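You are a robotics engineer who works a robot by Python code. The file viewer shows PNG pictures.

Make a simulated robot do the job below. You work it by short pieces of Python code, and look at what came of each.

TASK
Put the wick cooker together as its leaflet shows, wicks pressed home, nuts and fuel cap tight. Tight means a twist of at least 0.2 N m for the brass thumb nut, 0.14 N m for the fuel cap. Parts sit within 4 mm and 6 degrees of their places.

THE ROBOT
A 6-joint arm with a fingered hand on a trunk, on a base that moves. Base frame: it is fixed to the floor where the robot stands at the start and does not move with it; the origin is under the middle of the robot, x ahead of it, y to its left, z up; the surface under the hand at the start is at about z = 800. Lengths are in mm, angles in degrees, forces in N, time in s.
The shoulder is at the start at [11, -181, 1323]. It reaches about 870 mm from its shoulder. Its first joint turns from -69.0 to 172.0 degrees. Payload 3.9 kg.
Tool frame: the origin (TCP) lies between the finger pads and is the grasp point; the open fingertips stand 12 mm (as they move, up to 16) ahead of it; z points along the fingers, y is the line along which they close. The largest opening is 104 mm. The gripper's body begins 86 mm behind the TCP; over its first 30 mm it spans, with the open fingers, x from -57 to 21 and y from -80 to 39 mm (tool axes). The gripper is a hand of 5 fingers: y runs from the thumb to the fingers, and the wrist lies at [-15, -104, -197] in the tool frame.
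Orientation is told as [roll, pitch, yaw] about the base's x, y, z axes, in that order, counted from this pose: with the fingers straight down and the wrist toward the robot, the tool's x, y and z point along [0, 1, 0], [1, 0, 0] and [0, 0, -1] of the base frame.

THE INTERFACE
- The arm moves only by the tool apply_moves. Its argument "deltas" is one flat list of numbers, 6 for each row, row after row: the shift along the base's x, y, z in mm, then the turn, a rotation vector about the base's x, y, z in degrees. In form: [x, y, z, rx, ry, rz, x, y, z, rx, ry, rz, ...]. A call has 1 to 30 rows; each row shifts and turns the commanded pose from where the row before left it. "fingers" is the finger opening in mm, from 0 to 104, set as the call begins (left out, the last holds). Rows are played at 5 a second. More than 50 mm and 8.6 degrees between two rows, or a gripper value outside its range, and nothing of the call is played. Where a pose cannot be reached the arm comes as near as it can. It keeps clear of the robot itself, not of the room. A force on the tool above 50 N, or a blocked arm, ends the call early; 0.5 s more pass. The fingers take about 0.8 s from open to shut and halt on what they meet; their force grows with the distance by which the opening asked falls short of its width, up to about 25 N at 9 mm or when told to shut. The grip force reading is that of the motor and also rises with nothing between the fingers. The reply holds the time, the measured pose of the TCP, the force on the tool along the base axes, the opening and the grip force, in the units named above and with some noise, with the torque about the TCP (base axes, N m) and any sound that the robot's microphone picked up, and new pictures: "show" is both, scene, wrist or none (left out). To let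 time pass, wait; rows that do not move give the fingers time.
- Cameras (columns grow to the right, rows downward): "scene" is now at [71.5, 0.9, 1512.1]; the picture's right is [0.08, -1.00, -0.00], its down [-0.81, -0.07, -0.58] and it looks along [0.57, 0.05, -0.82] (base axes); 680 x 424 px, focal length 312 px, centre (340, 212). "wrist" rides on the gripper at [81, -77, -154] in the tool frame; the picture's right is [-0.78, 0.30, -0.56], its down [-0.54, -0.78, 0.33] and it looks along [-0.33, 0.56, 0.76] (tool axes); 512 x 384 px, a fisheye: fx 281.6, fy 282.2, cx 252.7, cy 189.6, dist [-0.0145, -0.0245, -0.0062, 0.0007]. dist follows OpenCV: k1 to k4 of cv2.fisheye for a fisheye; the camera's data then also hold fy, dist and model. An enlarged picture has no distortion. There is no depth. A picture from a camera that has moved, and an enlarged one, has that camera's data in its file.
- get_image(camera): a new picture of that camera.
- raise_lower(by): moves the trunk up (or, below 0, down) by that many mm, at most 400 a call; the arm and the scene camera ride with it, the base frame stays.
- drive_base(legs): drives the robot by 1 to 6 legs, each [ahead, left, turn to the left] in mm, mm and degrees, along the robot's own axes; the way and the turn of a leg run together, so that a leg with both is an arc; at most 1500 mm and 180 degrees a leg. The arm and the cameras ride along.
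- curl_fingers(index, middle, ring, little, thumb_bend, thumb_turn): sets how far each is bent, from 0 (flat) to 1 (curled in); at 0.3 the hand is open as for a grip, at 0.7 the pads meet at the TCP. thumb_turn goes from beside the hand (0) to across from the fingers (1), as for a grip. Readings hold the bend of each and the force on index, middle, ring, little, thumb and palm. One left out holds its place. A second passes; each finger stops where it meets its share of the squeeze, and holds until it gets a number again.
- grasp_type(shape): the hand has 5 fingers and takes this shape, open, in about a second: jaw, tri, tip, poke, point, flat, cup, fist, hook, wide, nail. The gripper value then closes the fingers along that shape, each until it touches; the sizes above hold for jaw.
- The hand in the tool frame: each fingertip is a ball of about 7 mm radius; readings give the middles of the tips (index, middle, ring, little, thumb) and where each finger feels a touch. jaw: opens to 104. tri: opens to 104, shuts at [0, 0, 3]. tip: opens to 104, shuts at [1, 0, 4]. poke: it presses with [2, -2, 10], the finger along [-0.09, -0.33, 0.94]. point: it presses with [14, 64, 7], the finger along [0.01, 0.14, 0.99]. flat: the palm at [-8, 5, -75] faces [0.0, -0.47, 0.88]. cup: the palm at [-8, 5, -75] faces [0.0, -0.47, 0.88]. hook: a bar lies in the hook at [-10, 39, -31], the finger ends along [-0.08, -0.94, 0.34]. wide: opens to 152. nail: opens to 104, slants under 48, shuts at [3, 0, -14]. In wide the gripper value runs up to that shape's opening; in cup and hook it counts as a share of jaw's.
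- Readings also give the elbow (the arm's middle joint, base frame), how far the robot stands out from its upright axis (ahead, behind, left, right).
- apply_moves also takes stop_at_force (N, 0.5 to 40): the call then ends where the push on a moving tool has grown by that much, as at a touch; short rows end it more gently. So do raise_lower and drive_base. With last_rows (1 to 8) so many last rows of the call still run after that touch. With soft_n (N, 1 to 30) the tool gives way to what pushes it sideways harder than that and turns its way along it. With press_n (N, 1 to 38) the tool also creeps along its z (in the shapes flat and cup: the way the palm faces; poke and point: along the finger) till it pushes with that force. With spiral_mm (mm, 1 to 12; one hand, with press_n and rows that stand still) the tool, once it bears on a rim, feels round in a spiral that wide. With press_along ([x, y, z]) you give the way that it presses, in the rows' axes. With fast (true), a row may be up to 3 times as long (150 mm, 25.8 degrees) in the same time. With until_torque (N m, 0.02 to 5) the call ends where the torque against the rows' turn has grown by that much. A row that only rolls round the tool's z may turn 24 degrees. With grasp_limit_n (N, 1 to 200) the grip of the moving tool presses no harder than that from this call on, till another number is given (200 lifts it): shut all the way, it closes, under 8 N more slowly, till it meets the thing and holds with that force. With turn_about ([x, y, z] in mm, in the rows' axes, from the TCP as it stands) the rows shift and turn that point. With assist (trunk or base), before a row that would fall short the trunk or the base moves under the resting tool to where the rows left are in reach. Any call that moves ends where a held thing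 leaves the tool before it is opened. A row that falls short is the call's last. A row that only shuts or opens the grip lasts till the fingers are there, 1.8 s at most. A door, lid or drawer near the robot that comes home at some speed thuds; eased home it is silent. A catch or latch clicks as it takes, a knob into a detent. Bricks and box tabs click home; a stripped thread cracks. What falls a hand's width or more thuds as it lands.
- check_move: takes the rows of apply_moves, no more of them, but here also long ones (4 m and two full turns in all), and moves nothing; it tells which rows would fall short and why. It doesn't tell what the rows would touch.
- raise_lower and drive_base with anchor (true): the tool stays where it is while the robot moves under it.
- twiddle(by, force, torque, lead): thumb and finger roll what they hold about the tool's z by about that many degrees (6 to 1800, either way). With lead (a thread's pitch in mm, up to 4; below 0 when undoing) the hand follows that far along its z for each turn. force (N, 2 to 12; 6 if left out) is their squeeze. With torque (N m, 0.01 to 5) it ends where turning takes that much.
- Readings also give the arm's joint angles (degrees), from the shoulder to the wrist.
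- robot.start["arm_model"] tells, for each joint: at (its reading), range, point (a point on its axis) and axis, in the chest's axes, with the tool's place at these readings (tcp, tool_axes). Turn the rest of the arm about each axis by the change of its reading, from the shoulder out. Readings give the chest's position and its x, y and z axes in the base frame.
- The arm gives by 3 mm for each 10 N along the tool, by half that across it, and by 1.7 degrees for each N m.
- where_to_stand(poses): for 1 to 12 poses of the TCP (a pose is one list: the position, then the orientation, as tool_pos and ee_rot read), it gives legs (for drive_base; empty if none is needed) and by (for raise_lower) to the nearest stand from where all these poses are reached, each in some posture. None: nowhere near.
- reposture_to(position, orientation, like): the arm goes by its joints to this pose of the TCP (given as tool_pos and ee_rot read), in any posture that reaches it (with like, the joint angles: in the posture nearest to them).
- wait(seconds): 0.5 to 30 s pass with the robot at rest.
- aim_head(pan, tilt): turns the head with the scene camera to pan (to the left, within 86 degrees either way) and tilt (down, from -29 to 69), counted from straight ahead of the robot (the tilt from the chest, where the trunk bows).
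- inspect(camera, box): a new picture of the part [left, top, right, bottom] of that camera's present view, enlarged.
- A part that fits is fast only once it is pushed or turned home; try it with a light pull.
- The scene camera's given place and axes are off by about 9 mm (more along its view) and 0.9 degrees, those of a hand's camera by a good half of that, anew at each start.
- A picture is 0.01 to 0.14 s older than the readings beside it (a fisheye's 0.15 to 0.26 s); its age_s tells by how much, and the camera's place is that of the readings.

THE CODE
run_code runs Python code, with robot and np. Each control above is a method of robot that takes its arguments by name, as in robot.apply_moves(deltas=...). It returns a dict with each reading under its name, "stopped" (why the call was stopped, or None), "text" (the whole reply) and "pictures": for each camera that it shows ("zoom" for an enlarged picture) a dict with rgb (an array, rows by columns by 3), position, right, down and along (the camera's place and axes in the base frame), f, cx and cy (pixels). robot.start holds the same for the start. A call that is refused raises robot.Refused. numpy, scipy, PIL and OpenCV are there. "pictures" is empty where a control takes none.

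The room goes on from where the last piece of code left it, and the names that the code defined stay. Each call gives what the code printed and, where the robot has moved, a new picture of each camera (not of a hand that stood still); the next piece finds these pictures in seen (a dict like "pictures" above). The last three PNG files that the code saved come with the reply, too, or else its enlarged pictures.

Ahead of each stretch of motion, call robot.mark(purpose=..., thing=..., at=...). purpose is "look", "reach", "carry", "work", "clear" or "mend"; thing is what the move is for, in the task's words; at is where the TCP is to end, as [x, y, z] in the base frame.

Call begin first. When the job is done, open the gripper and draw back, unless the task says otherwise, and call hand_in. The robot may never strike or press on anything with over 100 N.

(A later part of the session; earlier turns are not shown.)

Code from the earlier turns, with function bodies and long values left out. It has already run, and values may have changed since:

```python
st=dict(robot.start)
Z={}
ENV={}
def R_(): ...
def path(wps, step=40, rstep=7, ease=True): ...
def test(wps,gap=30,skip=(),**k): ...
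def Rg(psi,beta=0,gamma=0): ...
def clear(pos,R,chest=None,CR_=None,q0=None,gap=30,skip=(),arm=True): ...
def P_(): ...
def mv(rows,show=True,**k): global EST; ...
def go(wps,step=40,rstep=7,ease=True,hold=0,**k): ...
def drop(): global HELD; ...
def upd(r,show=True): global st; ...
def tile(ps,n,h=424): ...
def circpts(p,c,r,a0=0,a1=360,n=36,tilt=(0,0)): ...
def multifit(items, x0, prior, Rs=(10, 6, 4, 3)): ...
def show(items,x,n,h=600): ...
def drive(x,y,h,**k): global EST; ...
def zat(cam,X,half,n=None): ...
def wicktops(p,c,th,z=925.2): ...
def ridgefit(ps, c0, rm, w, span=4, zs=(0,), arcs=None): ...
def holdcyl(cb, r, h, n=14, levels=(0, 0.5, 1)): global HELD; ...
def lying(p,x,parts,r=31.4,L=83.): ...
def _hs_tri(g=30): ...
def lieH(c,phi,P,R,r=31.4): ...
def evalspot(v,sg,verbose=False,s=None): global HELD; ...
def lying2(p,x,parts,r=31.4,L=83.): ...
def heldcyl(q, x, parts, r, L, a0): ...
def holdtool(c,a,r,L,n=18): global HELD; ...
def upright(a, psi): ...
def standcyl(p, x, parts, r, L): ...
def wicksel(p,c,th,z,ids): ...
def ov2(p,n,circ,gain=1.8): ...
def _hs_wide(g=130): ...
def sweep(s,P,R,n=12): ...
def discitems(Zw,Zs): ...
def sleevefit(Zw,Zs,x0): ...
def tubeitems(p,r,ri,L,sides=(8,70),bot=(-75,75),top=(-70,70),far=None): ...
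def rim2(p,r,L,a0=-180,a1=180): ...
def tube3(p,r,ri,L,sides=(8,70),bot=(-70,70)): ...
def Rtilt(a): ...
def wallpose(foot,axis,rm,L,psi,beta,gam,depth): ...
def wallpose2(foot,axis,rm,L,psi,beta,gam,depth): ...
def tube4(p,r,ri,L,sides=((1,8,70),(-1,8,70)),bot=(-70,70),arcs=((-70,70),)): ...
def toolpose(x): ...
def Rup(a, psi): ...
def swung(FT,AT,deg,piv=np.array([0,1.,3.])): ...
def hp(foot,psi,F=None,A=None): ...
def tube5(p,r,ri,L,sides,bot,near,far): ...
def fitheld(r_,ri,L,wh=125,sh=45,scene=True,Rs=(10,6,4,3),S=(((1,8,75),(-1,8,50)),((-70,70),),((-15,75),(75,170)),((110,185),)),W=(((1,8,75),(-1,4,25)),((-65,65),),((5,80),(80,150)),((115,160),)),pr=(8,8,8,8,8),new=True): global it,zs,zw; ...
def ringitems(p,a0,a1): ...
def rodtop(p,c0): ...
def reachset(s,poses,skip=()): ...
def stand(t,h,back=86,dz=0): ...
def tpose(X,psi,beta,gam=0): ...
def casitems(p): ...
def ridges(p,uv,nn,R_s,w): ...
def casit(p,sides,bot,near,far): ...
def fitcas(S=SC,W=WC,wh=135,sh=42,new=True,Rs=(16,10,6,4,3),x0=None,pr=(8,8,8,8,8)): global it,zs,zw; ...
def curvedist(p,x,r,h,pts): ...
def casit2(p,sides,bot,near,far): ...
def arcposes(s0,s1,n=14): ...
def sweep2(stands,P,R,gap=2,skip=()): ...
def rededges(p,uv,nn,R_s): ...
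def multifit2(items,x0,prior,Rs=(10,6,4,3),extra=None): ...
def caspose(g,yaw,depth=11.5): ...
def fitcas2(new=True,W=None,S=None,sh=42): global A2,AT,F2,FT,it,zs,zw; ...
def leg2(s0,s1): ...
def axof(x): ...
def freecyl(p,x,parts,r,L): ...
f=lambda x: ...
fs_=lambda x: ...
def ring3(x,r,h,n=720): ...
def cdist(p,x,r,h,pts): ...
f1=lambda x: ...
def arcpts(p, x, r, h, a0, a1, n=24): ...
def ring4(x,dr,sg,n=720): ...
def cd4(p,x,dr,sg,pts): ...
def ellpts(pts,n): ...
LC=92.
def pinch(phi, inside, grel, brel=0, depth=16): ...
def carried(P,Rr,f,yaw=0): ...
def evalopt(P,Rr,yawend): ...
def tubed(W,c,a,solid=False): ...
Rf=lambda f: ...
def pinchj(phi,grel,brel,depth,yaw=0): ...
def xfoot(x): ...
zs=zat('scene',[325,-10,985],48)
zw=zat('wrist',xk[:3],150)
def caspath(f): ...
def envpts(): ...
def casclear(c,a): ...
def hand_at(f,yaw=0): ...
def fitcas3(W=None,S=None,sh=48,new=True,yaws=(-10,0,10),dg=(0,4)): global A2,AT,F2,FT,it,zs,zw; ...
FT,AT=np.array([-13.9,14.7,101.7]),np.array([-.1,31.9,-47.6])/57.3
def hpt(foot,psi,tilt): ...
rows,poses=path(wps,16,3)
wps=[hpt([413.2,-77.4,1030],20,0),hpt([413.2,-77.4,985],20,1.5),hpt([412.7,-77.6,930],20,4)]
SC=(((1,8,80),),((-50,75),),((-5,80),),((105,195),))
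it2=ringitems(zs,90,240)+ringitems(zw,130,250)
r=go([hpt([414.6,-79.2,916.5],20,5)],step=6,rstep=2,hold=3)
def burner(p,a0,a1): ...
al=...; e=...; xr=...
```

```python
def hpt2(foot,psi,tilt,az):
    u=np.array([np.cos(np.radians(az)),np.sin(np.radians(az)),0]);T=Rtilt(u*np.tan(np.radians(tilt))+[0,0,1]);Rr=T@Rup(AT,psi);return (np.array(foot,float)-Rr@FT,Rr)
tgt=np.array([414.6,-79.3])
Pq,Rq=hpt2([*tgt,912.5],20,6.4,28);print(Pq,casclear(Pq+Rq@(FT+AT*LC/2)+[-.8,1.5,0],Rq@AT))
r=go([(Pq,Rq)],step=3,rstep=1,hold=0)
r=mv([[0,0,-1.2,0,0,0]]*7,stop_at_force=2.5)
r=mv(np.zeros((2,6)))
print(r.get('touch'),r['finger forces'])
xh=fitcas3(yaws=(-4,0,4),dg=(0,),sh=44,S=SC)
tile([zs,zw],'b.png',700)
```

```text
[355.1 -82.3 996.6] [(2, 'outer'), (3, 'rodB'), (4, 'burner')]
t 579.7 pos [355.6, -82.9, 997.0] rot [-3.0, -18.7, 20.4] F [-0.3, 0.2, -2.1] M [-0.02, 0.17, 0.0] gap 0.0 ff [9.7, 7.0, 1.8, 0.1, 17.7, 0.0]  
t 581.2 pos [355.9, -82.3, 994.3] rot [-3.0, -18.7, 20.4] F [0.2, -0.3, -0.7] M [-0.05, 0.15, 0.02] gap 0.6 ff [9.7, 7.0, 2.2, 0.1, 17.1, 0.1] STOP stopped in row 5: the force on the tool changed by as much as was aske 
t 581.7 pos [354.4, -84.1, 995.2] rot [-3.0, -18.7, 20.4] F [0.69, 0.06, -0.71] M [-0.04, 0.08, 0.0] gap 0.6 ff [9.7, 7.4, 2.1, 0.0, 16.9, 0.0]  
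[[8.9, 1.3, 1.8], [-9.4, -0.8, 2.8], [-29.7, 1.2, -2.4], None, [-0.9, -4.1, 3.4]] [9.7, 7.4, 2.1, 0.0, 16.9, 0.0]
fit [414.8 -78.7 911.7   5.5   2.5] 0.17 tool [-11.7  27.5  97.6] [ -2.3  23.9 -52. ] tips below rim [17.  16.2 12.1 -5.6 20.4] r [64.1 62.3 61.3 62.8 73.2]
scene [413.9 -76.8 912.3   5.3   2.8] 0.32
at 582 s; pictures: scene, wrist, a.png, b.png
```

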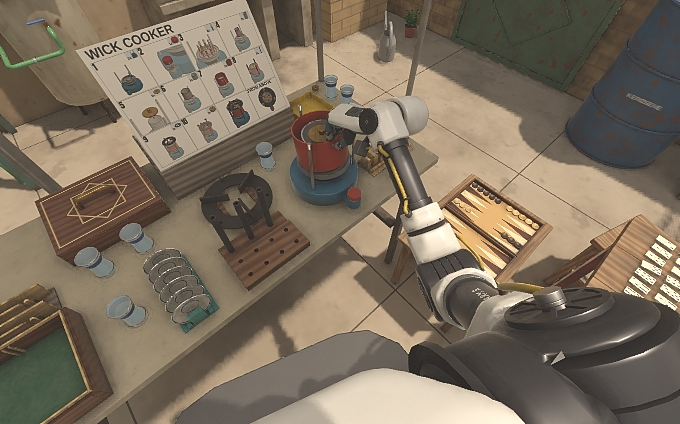

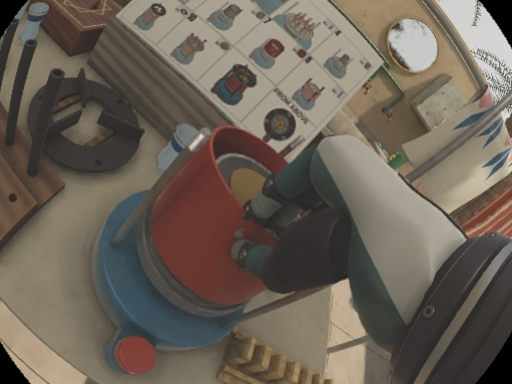

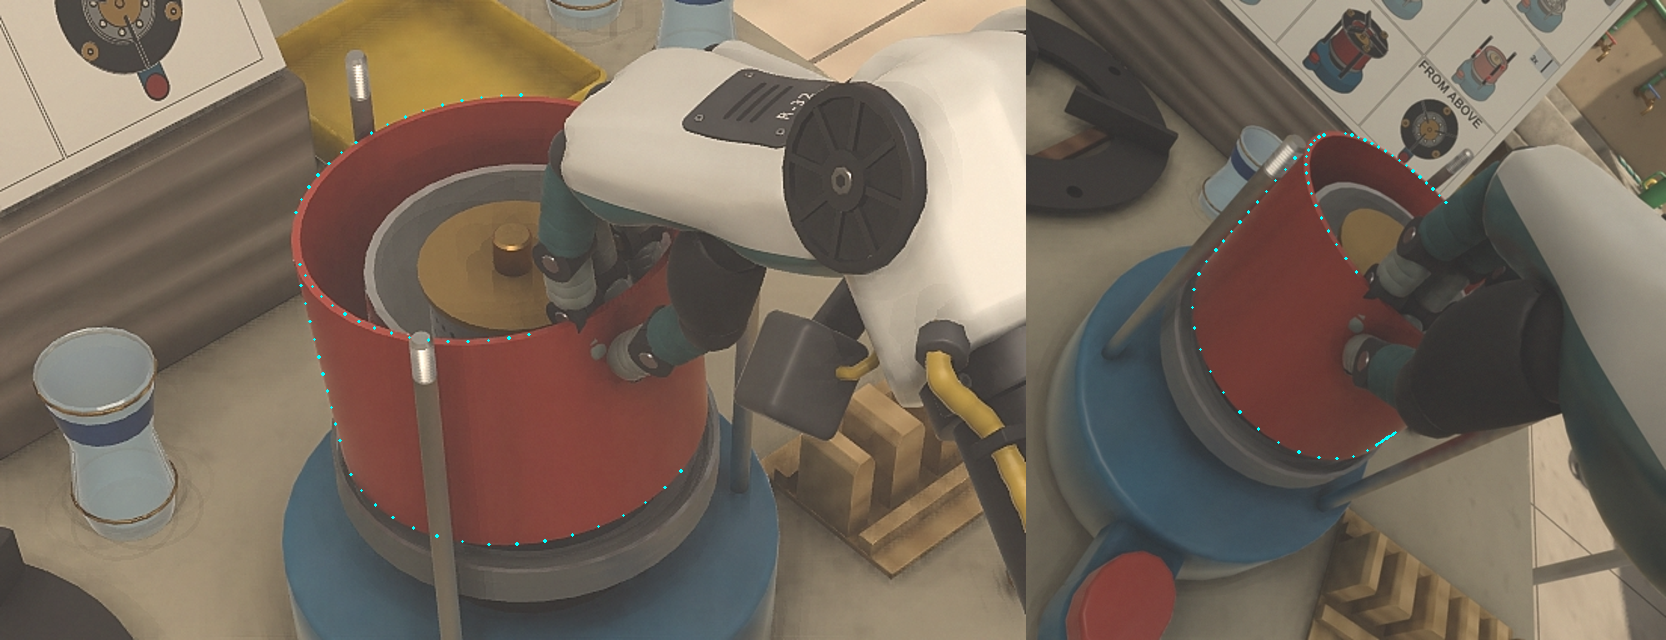

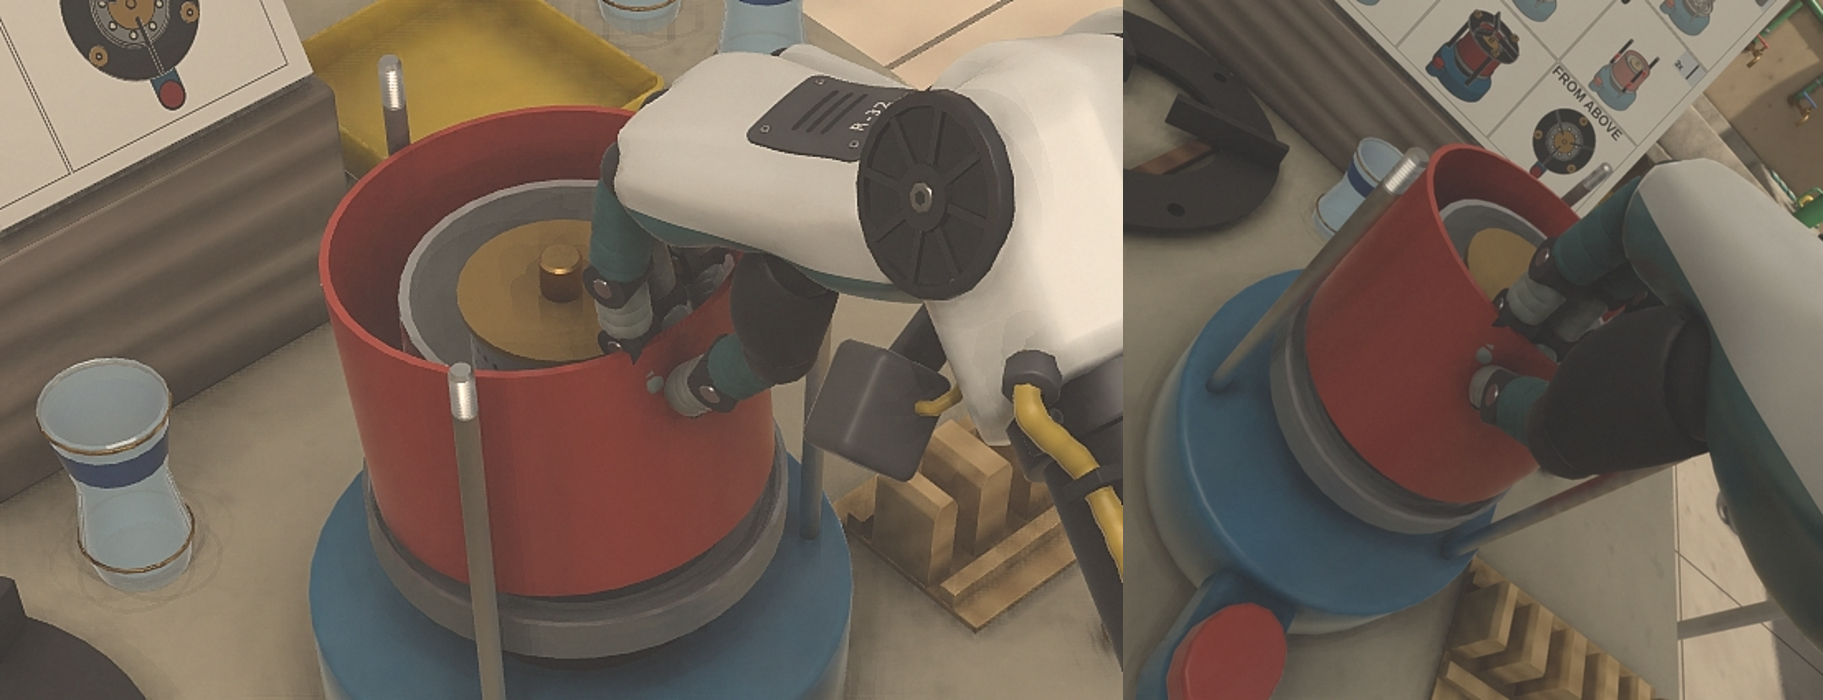

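```python
u=np.array([np.cos(np.radians(25)),np.sin(np.radians(25)),0]);w_=np.cross([0,0,1.],u)
r=mv([np.r_[u*.9+[0,0,.3],w_*.6]]*3+[[0]*6]*2)
print(r.get('touch'),r['finger forces'])
xh=fitcas3(yaws=(-4,0,4),dg=(0,),sh=44,S=SC)
```

```text
t 583.1 pos [356.8, -82.1, 996.1] rot [-2.9, -16.9, 20.3] F [0.16, -0.16, -1.6] M [0.02, 0.14, 0.01] gap 0.6 ff [9.7, 5.7, 2.4, 0.0, 17.0, 0.1]  
[[8.8, 0.9, 1.0], [-9.5, -2.0, 0.6], [-29.3, 1.1, -1.1], None, [-0.9, -4.9, 3.7]] [9.7, 5.7, 2.4, 0.0, 17.0, 0.1]
fit [414.8 -77.9 909.8   7.2   2.4] 0.33 tool [-11.1  27.8  99. ] [ -2.9  23.7 -52.1] tips below rim [15.8 14.8 10.9 -7.3 19.1] r [64.7 62.8 62.1 62.9 73.7]
scene [413.2 -76.1 910.4   7.1   2.9] 0.28
at 583 s; pictures: scene, wrist, a.png
```

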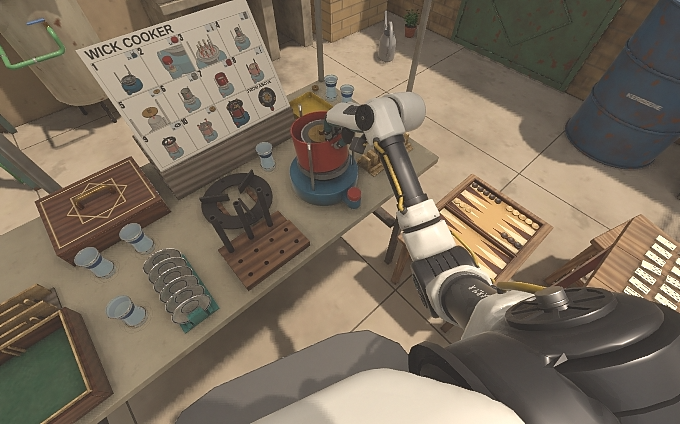

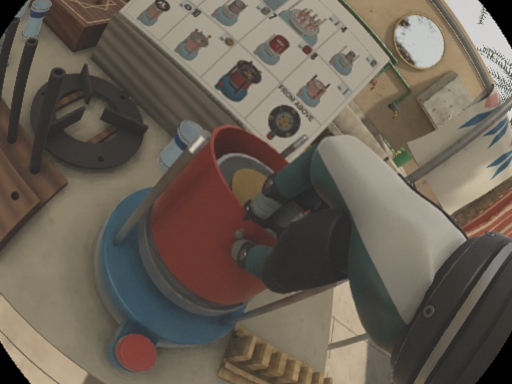

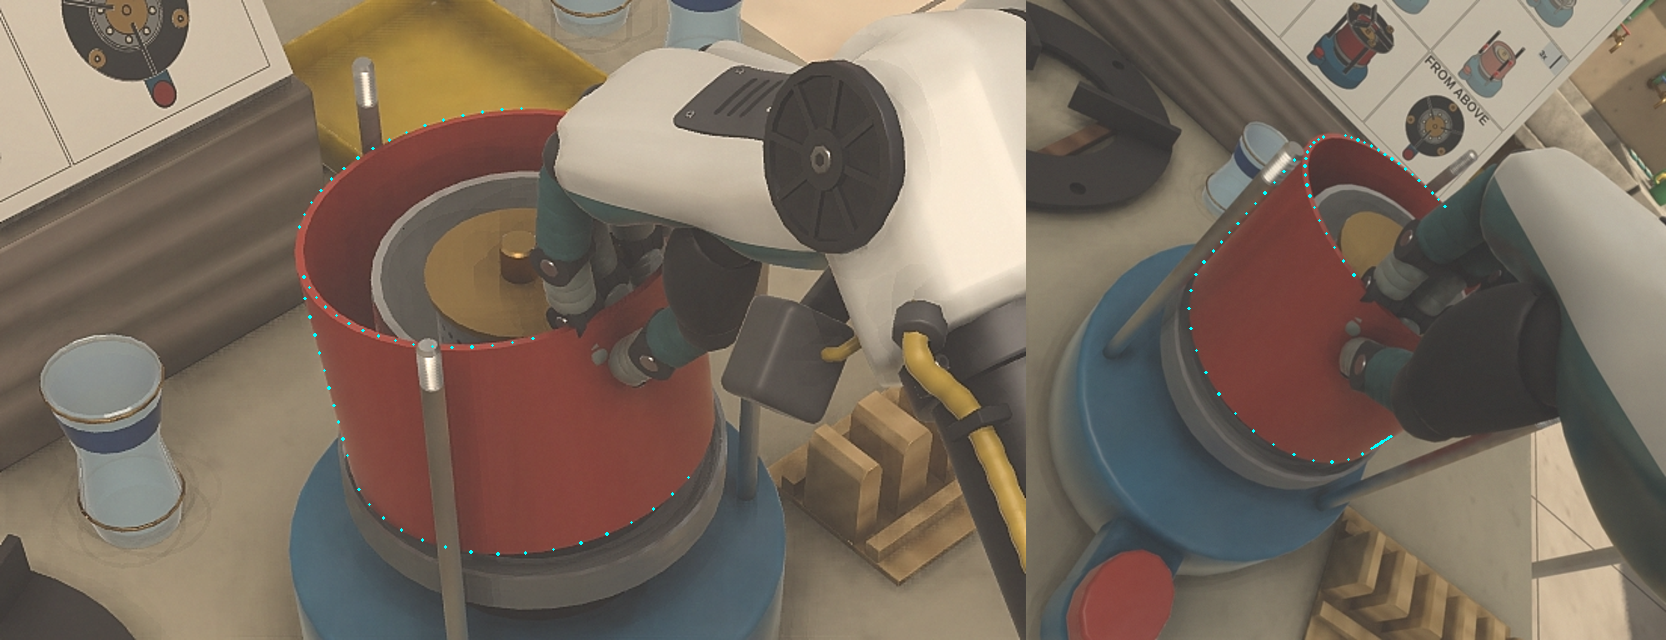

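```python
robot.mark(purpose="clear",thing="red casing",at=[357,-82,1030])
r=mv([[0.2,-.6,0,0,0,0]]+[[0]*6]*4,grasp_limit_n=2)
print(r.get('touch'),r['finger forces'])
r=upd(robot.curl_fingers(thumb_bend=0.52));print(r['fingertips'],r['finger forces'],r.get('touch'))
r=mv([[0.5,0,6,0,0,0],[0.5,0,12,0,0,0],[0,0,12,0,0,0],[0,0,6,0,0,0],[0]*6,[0]*6])
zs=zat('scene',[410,-77,950],42);zw=zat('wrist',[400,-80,950],125)
it=casit(zs,((1,14,80),),(),((-5,80),),((105,195),));x,e=multifit2(it,[413.5,-77.5,900,0,0],[5,5,5,5,5],(14,9,6,4,3,2));print('scene',x.round(1),e)
it2=casit(zw,((1,14,80),),(),((0,85),),((105,175),));x2,e=multifit2(it2,[413.5,-78.5,900,0,0],[5,5,5,5,5],(14,9,6,4,3,2));print('wrist',x2.round(1),e)
show([(p,(lambda m:lambda _:m(x))(m)) for p,m,w in it]+[(p,(lambda m:lambda _:m(x2))(m)) for p,m,w in it2],0,'a.png',700)
```

```text
t 584.5 pos [357.7, -82.5, 996.1] rot [-3.2, -16.5, 20.5] F [-0.23, 0.03, -1.53] M [0.04, 0.03, 0.02] gap 0.9 ff [1.4, 1.1, 0.5, 0.0, 2.9, 0.0]  
[[10.5, 9.2, -11.5], [-10.5, -1.7, 1.1], [-29.2, 0.3, -2.0], None, [-1.1, -5.2, 5.9]] [1.4, 1.1, 0.5, 0.0, 2.9, 0.0]
t 585.8 pos [357.4, -82.6, 996.3] rot [-3.2, -16.7, 20.5] F [-0.8, 0.0, -0.37] M [0.0, 0.04, 0.01] gap 13.6 ff [0.0, 0.0, 0.0, 0.0, 0.5, 0.0]  
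[[5.7, 7.6, 4.4], [-10.5, 2.8, 2.7], [-28.2, 5.8, 0.7], [-42.6, 18.7, -12.4], [0.1, -22.2, 4.0]] [0.0, 0.0, 0.0, 0.0, 0.5, 0.0] [None, None, None, None, [-0.1, -13.7, 7.1]]
t 587.4 pos [357.1, -82.3, 1031.7] rot [-3.2, -16.7, 20.5] F [0.12, -0.11, -0.29] M [-0.01, 0.01, 0.02] gap 16.9 ff [0.1, 0.0, 0.0, 0.1, 0.0, 0.0]  
scene [414.6 -76.2 900.9  -0.    0.1] 0.31417349194344274
wrist [415.4 -76.8 899.2  -0.2  -1. ] 0.33082694495025633
at 587 s; pictures: scene, wrist, a.png
```

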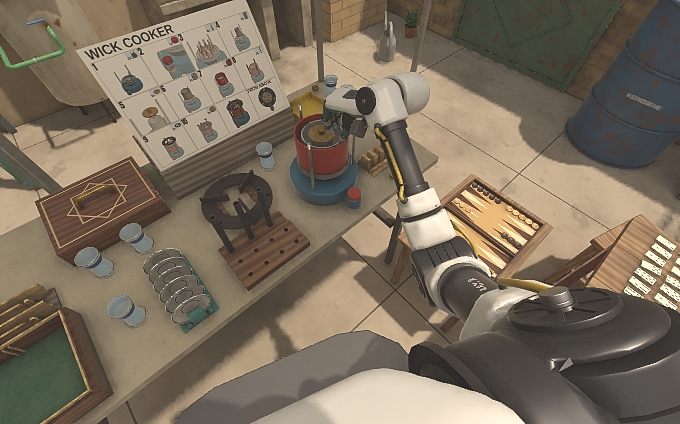

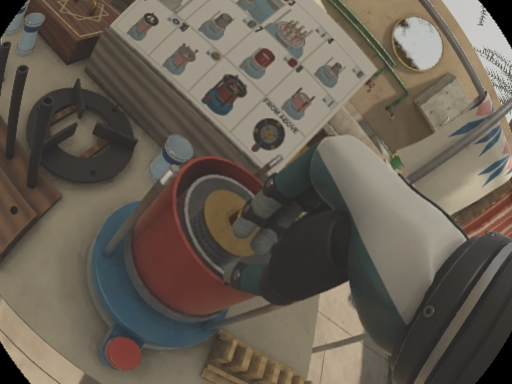

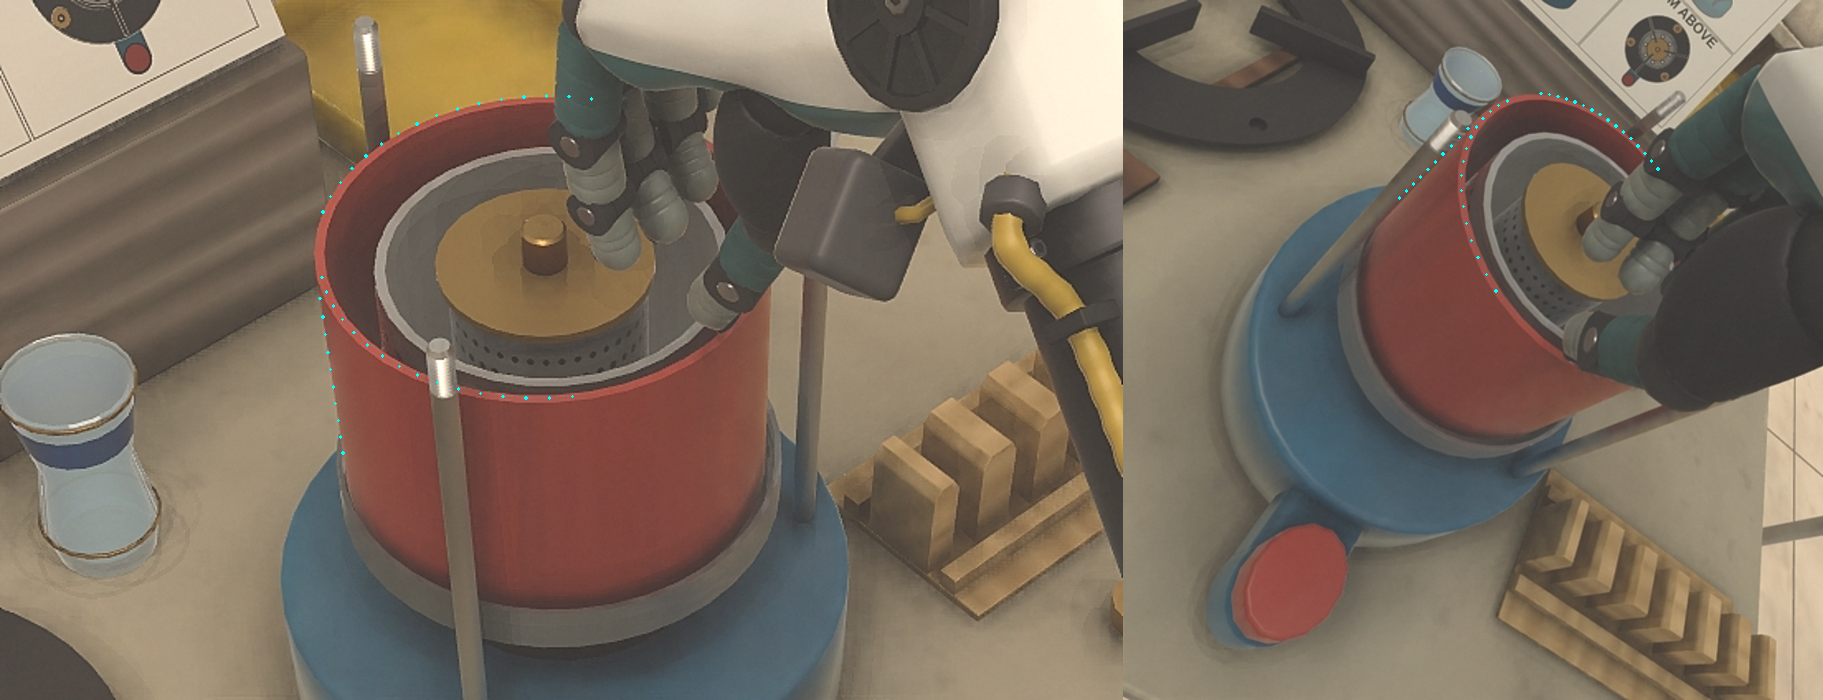

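```python
ENV['casing']=(np.array([414.6,-76.6]),70.1,992.6);_hs=_hs_tri;drop()
psis=np.arange(-30,131,10)
def tubescan(s,beta=0,gam=0):
    X=[(ENV[k][0],(947,1010)) for k in('tube0','tube1','tube2')]+[(ENV[k][0],(999,1178)) for k in('rodB','rodL','rodR')]
    poses=[tpose([*c,z],p,beta,gam) for c,zz in X for z in zz for p in psis]
    m,Q=reachset(s,poses);m=m.reshape(6,2,-1).min(1);return m
res=[]
for t in (230,280,330,380):
  for h in (-10,0,10,20):
    for b in (70,110,150,200):
        m=tubescan(stand(t,h,b,30));res.append((round(m.max(1).min()),(t,h,b),m.max(1).round().tolist(),psis[m.argmax(1)].tolist()))
for x in sorted(res,reverse=True)[:10]: print(x)
m=tubescan(stand(300,-9.5,137,30));print('here',m.max(1).round(),psis[m.argmax(1)])
```

```text
(17, (280, 20, 200), [23.0, 24.0, 26.0, 25.0, 19.0, 17.0], [30, 10, 30, -10, 20, -30])
(17, (230, 20, 200), [20.0, 23.0, 24.0, 22.0, 18.0, 17.0], [50, 30, 0, 10, 40, -20])
(15, (380, 10, 110), [15.0, 19.0, 25.0, 24.0, 16.0, 15.0], [40, 50, 50, 0, -10, -30])
(14, (330, 20, 200), [24.0, 25.0, 31.0, 14.0, 16.0, 16.0], [10, 30, 40, -10, 0, 40])
(14, (330, 10, 150), [14.0, 19.0, 23.0, 24.0, 17.0, 23.0], [50, 30, 0, -10, 30, -10])
(10, (380, 10, 150), [19.0, 23.0, 26.0, 10.0, 21.0, 24.0], [30, 0, 30, -20, 20, -20])
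(9, (330, 20, 150), [18.0, 23.0, 27.0, 24.0, 11.0, 9.0], [40, 60, 70, 10, 80, 60])
(9, (280, 20, 150), [15.0, 19.0, 23.0, 21.0, 13.0, 9.0], [50, 50, 60, 20, 80, 70])
(8, (380, 10, 70), [11.0, 16.0, 23.0, 21.0, 8.0, 11.0], [60, 70, 70, 10, 70, 50])
(8, (330, 10, 110), [8.0, 15.0, 20.0, 20.0, 16.0, 17.0], [60, 40, 50, 10, 50, -30])
here [-26.   2.  11.  -6.   8.  16.] [120  90  50 -10 -30 -20]
at 587 s; pictures: none, as the robot has not moved
```

```python
print(psis)
for s_ in ((280,20,200),(330,10,150),(310,15,175)):
    m=tubescan(stand(*s_,30));print(s_);print(m.round().astype(int))
zs=zat('scene',[341,191,900],50);tile([zs,Z['w2_tubes']],'a.png',700)
```

```text
[-30 -20 -10   0  10  20  30  40  50  60  70  80  90 100 110 120 130]
(280, 20, 200)
[[ -33  -36  -34  -26  -14    3   23   22   20   17   15   11    8    4    0  -57  -74]
 [   5    5   10   20   24   24   23   22   21   19   16   13    8    4   -1  -64  -83]
 [  19   21   23   24   25   26   26   26   25   23   19   15    9    4   -2  -67  -86]
 [  21   24   25   25   22   16    3  -60  -78  -98 -107 -129 -134 -143 -157 -168 -176]
 [  -3    0    5   12   19   19   17   17   19   16    9    2  -63 -101 -137 -166 -180]
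 [  17   11    4   -2   -2    2    6   11   16    8  -53  -75  -89 -101 -110 -112 -124]]
(330, 10, 150)
[[ -76 -102  -96  -84  -67  -47  -23    1   14   11    8    5    1   -3  -71  -92 -110]
 [ -52  -48  -38  -23   -5   17   19   18   16   13   10    6    2   -3  -72  -95 -115]
 [   4   11   23   23   23   23   22   21   20   17   13    8    3   -2  -71  -95 -113]
 [  22   24   24   23   19   10  -53  -70  -84  -98 -111 -121 -143 -155 -164 -164 -172]
 [  -2    1    4    9   13   16   17   15   12    7    1  -63  -97 -131 -160 -179 -178]
 [  15   19   23   21   21   21   19   14    8  -53  -75  -90 -100 -113 -118 -120 -131]]
(310, 15, 175)
[[ -67  -68  -63  -53  -38  -19    3   19   17   14   12    8    4    0  -54  -75  -93]
 [ -21  -19  -11    2   19   22   21   20   19   16   13   10    5    0  -57  -80  -99]
 [  20   22   23   23   24   24   25   24   23   20   16   11    6    1  -57  -81 -100]
 [  21   24   24   23   20   12  -51  -69  -82  -94 -106 -116 -145 -149 -156 -167 -175]
 [  -2    1    5   11   16   20   22   20   17   11    5   -2  -82 -118 -150 -173 -177]
 [  16   20   16   13   12   13   16   18   11    2  -64  -83  -93 -103 -112 -118 -130]]
at 587 s; pictures: a.png
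```

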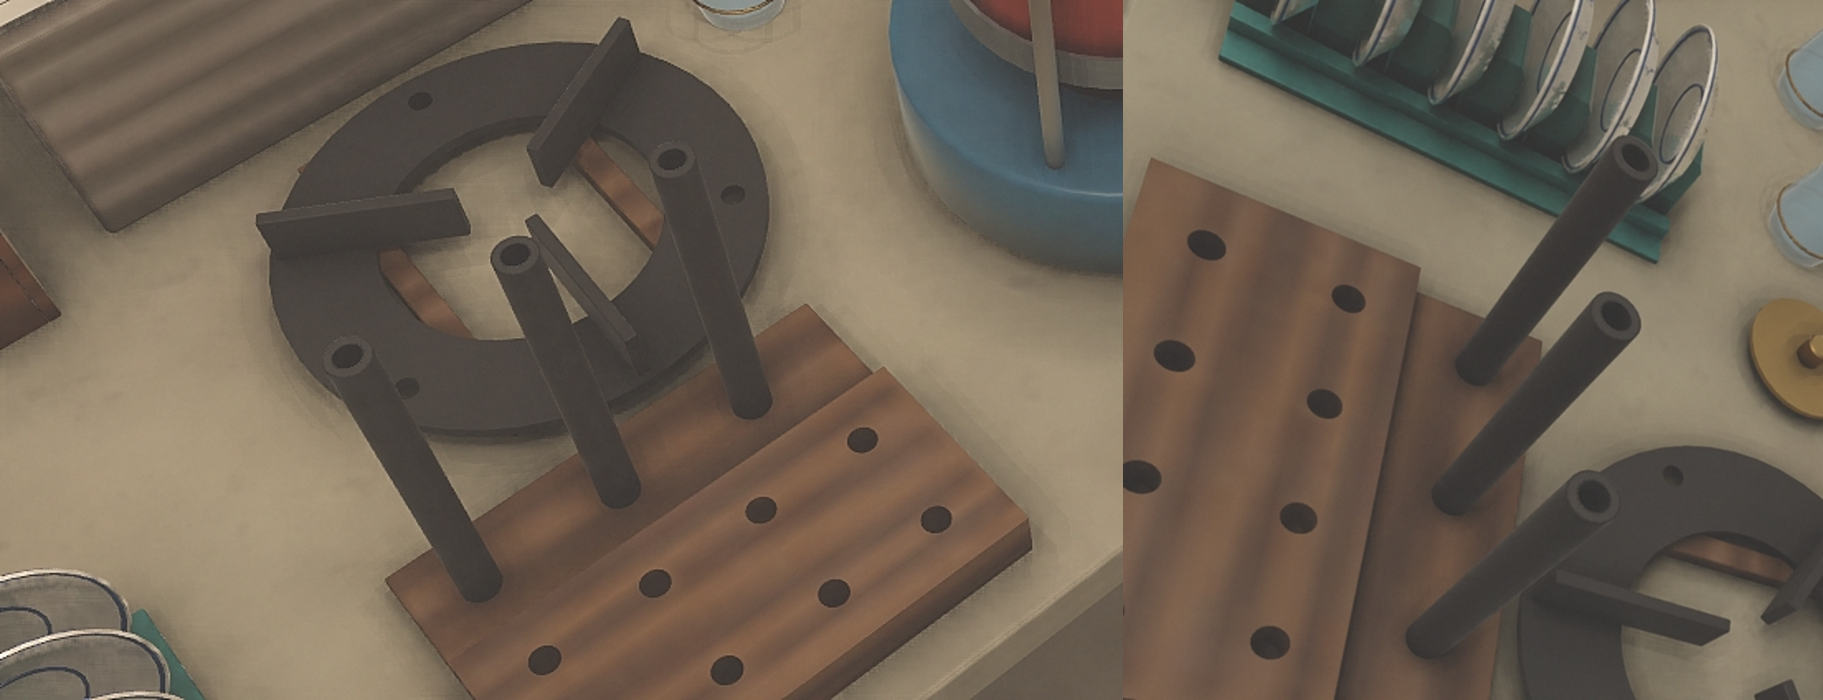

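```python
S9=stand(310,15,175);_hs=_hs_wide
sw=sweep2([S9],P_()+[0,0,30],R_(),gap=20);print(sw);_hs=_hs_tri
if min(a[0] for a in sw)>18:
    robot.mark(purpose="reach",thing="black spacer tube",at=[351,132,950])
    r=upd(robot.raise_lower(by=30))
    r=drive(*S9[:3]);r=upd(robot.wait(seconds=0.6));EST=np.array(r['tool_pos'])
    zs=zat('scene',[341,191,900],50);zw=zat('wrist',[341,160,900],100);tile([zs,zw],'a.png',700)
    print(st['chest position'],st['trunk travel left (down, up)'])
```

```text
[(53, 'casing', 220, 358), (49, 'rodL', 210, 361), (37, 'rodL', 201, 364), (25, 'rodL', 193, 367), (22, 'rodL', 186, 370), (28, 'rodL', 181, 373), (41, 'rodL', 176, 376), (56, 'rodL', 174, 379), (71, 'rodL', 172, 382), (86, 'rodL', 172, 385), (99, 'tube2', 173, 388), (98, 'tube2', 176, 391), (99, 'tube2', 180, 394), (103, 'tube2', 186, 397)]
t 588.5 pos [358.9, -81.6, 1061.4] rot [-3.2, -16.7, 20.5] F [-0.5, -0.2, 0.0] M [0.02, 0.01, -0.03] gap 19.2 ff [0.0, 0.0, 0.0, 0.1, 0.1, 0.0]  
t 590.3 pos [417.1, 181.0, 1060.8] rot [-3.1, -16.6, 44.8] F [-0.1, 0.3, -0.5] M [0.03, 0.01, 0.02] gap 20.5 ff [0.1, 0.0, 0.0, 0.1, 0.0, 0.0]  
base [-228.8, 276.0, 14.9]
t 590.9 pos [414.7, 179.0, 1061.1] rot [-3.1, -16.6, 44.8] F [-0.11, 0.14, -0.1] M [-0.03, -0.02, 0.01] gap 20.5 ff [0.0, 0.0, 0.0, 0.1, 0.1, 0.0]  
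[-254.9, 264.9, 1351.5] [-454.0, 3.0]
at 591 s; pictures: scene, wrist, a.png
```

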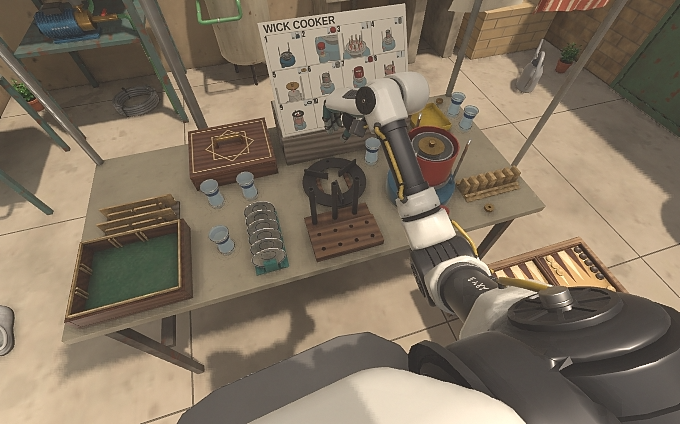

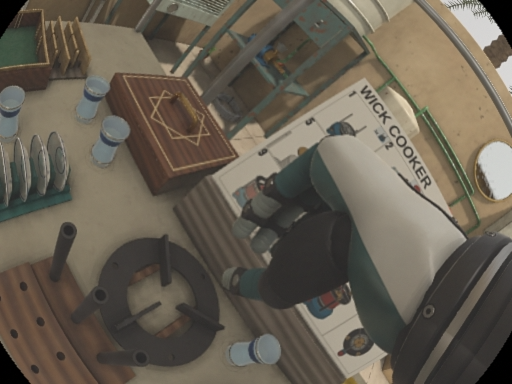

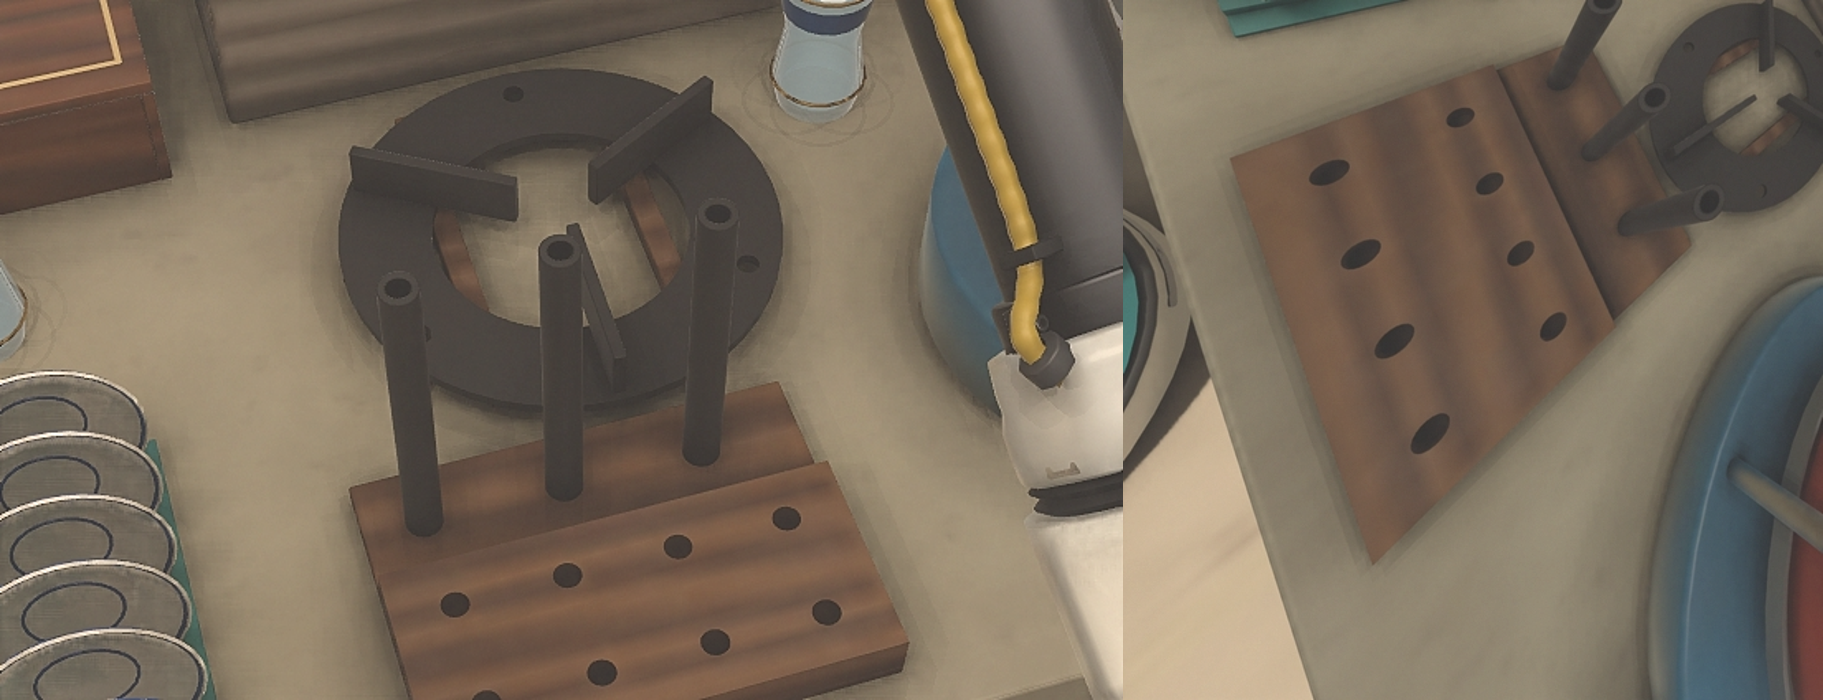

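```python
Z['s9_plate']=zat('scene',[477,180,825],30);Z['w9_plate']=zat('wrist',[477,180,825],72)
TB={};al=[]
for k in('tube0','tube1','tube2'):
    c=ENV[k][0];a_=zat('scene',[*c,885],26);b_=zat('wrist',[*c,915],50)
    def tit(p): return [(p,lambda x:circpts(p,x[:3],x[3],0,360,20)),(p,lambda x:standcyl(p,[x[0]-150*np.radians(x[5]),x[1]-150*np.radians(x[6]),x[2]-150,x[5],x[6]],[('side',1,10,140),('side',-1,10,140)],x[4],150))]
    it=tit(a_)+tit(b_);x,e=multifit(it,[*c,957,4.9,8,0,0],[4,4,4,1,1,2,2],(7,5,3,2));TB[k]=x;print(k,x.round(2),round(e,2))
    if k=='tube2': show(it,x,'a.png',640)
tile([Z['s9_plate'],Z['w9_plate']],'b.png',700)
```

```text
tube0 [331.  250.9 957.4   4.7   7.9   0.1   0.2] 0.45
tube1 [340.7 191.9 960.9   4.8   7.8   0.6   0.2] 0.44
tube2 [352.  132.2 956.    4.8   8.2  -1.3   0.4] 0.65
at 591 s; pictures: a.png, b.png
```

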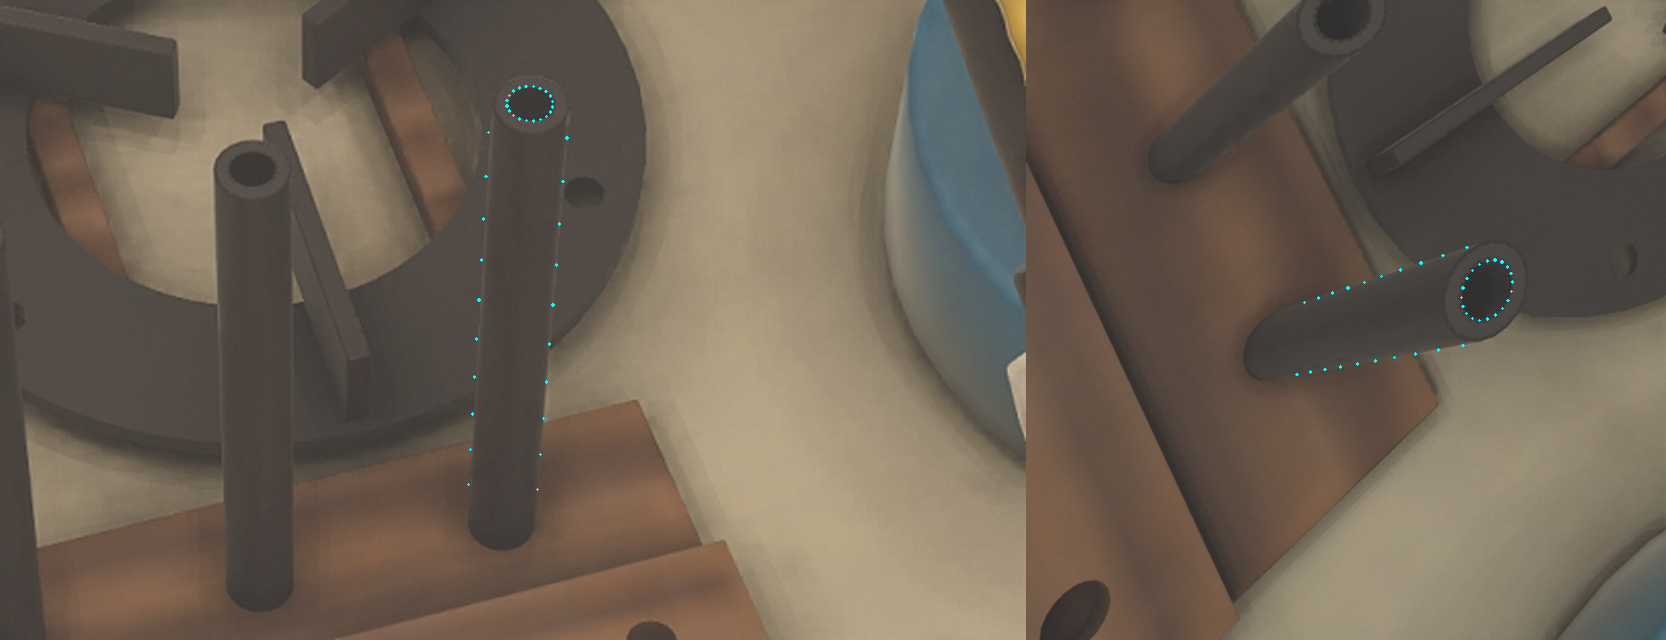

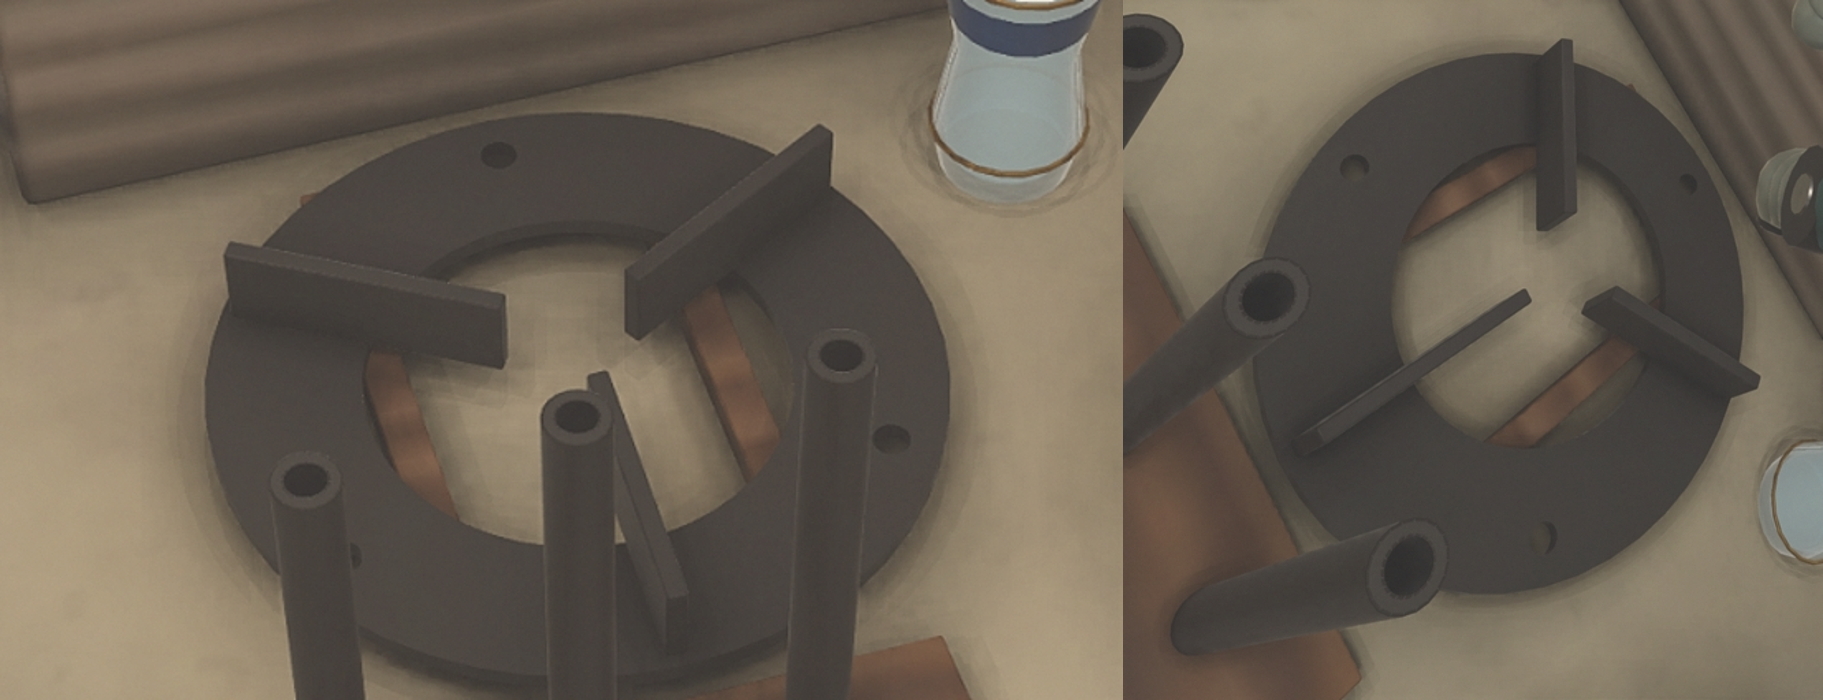

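```python
PTU=np.array([0,1.0,3.5])
def tp(X,psi,beta=0,gam=0):
    Rr=Rg(psi,beta,gam);return np.array(X,float)-Rr@PTU,Rr
top=np.array([351.3,132.,957.])
wps=[tp(top+[10,8,62],29,0,-3),tp(top+[0,0,20],25)]
ok,cl=test(wps,gap=28,step=28,rstep=6)
def seetube(top,n='a.png'):
    a_=zat('scene',top-[0,0,60],28);b_=zat('wrist',top-[0,0,35],55)
    it=[(b_,lambda x:circpts(b_,x[:3],4.9,0,360,20))]+[(p,(lambda p:lambda x:standcyl(p,[x[0]-150*np.radians(x[3]),x[1]-150*np.radians(x[4]),x[2]-150,x[3],x[4]],[('side',1,10,130),('side',-1,10,130)],8,150))(p)) for p in (a_,b_)]
    x,e=multifit(it,[*top,0,0],[3,3,2,1,1],(8,5,3,2));show(it,x,n,560);print('tube',x.round(1),round(e,2));return x
if ok and cl>8:
    robot.mark(purpose="reach",thing="black spacer tube",at=[351,131,950])
    r=upd(robot.grasp_type(shape="tri"))
    r=go(wps,step=28,rstep=6,hold=3,fingers=30,grasp_limit_n=8)
    x=seetube(top)
```

```text
7 rows; every row is in reach ; clear [(16, 'tube2', 'hand34'), (40, 'tube1', 'hand0'), (87, 'tube1', 'hand34'), (94, 'rodL', 'hand62')] q [ 18.  16.   0. 102.  21. -82.  -6.]
t 591.8 pos [414.7, 179.1, 1061.3] rot [-3.1, -16.6, 44.8] F [1.0, -0.4, -0.3] M [0.02, -0.03, -0.02] gap 98.0 ff [0.0, 0.0, 0.0, 0.0, 0.0, 0.0]  
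t 594.0 pos [351.9, 132.9, 980.7] rot [-0.1, 0.0, 25.2] F [-0.01, 0.27, 0.06] M [0.0, 0.04, -0.02] gap 29.8 ff [0.1, 0.0, 0.1, 0.1, 0.0, 0.1]  
tube [353.7 130.9 955.6   1.5  -0.6] 0.43
at 594 s; pictures: scene, wrist, a.png
```

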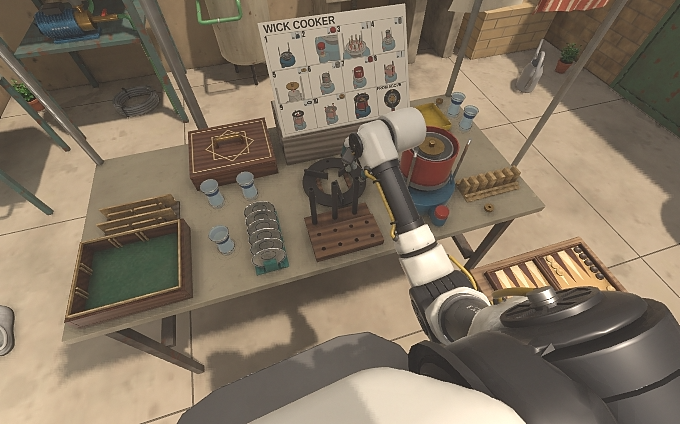

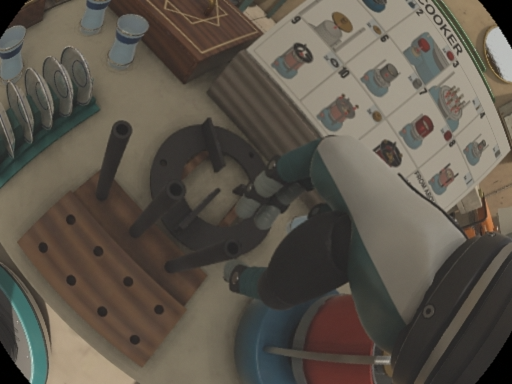

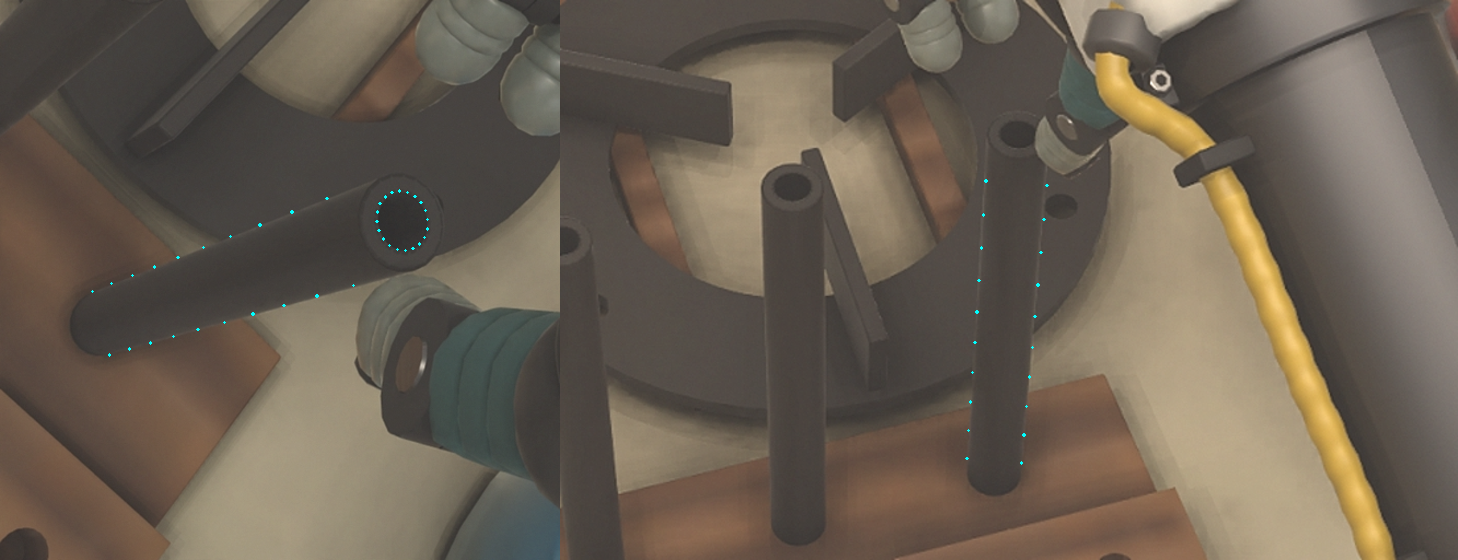

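```python
top=np.array([352.6,131.5,956.5])
r=go([tp(top-[0,0,11],25)],step=13,hold=1,fingers=26)
r=mv(np.zeros((5,6)),fingers=0,grasp_limit_n=8);print(r.get('touch'),r['fingertips'],r['finger forces'])
if r.get('touch') and sum(t is not None for t in r['touch'])>=3:
    robot.mark(purpose="carry",thing="black spacer tube",at=[498,-62,1003])
    r=mv([[0,0,5,0,0,0],[0,0,9,0,0,0],[0,0,8,0,0,0],[0]*6,[0]*6]);print(r.get('touch'),r['fingertips'],r['finger forces'])
zs=zat('scene',[351,132,890],34);zw=zat('wrist',[351,132,920],75);tile([zs,zw],'a.png',640)
```

```text
t 595.2 pos [351.8, 131.6, 949.7] rot [-0.1, 0.0, 25.3] F [1.0, 0.5, -0.7] M [0.01, -0.01, 0.0] gap 24.7 ff [0.1, 0.0, 0.0, 0.0, 0.1, 0.0]  
t 597.1 pos [351.8, 131.5, 949.6] rot [-0.1, 0.0, 25.3] F [0.04, -0.06, -0.07] M [-0.01, -0.02, 0.06] gap 8.7 ff [3.4, 4.5, 0.1, 0.0, 6.9, 0.0]  
[[4.7, 6.2, 2.7], [-4.5, 7.7, 4.6], None, None, [1.3, -5.2, 3.2]] [[9.1, 11.4, 2.8], [-8.3, 10.9, 4.4], [-25.6, -5.7, -64.2], [-36.6, -7.2, -69.0], [0.6, -11.1, 3.2]] [3.4, 4.5, 0.1, 0.0, 6.9, 0.0]
t 598.3 pos [350.5, 131.8, 972.3] rot [-0.1, 0.0, 25.3] F [-0.29, -0.25, -0.84] M [0.01, 0.02, 0.0] gap 7.6 ff [3.4, 4.7, 0.1, 0.0, 7.3, 0.0]  
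[[4.6, 7.1, 3.0], [-4.9, 7.8, 4.6], None, None, [0.6, -5.5, 2.7]] [[9.1, 11.4, 2.8], [-8.3, 10.9, 4.4], [-25.1, -3.4, -65.7], [-36.2, -5.6, -70.7], [0.1, -10.4, 3.4]] [3.4, 4.7, 0.1, 0.0, 7.3, 0.0]
at 598 s; pictures: scene, wrist, a.png
```

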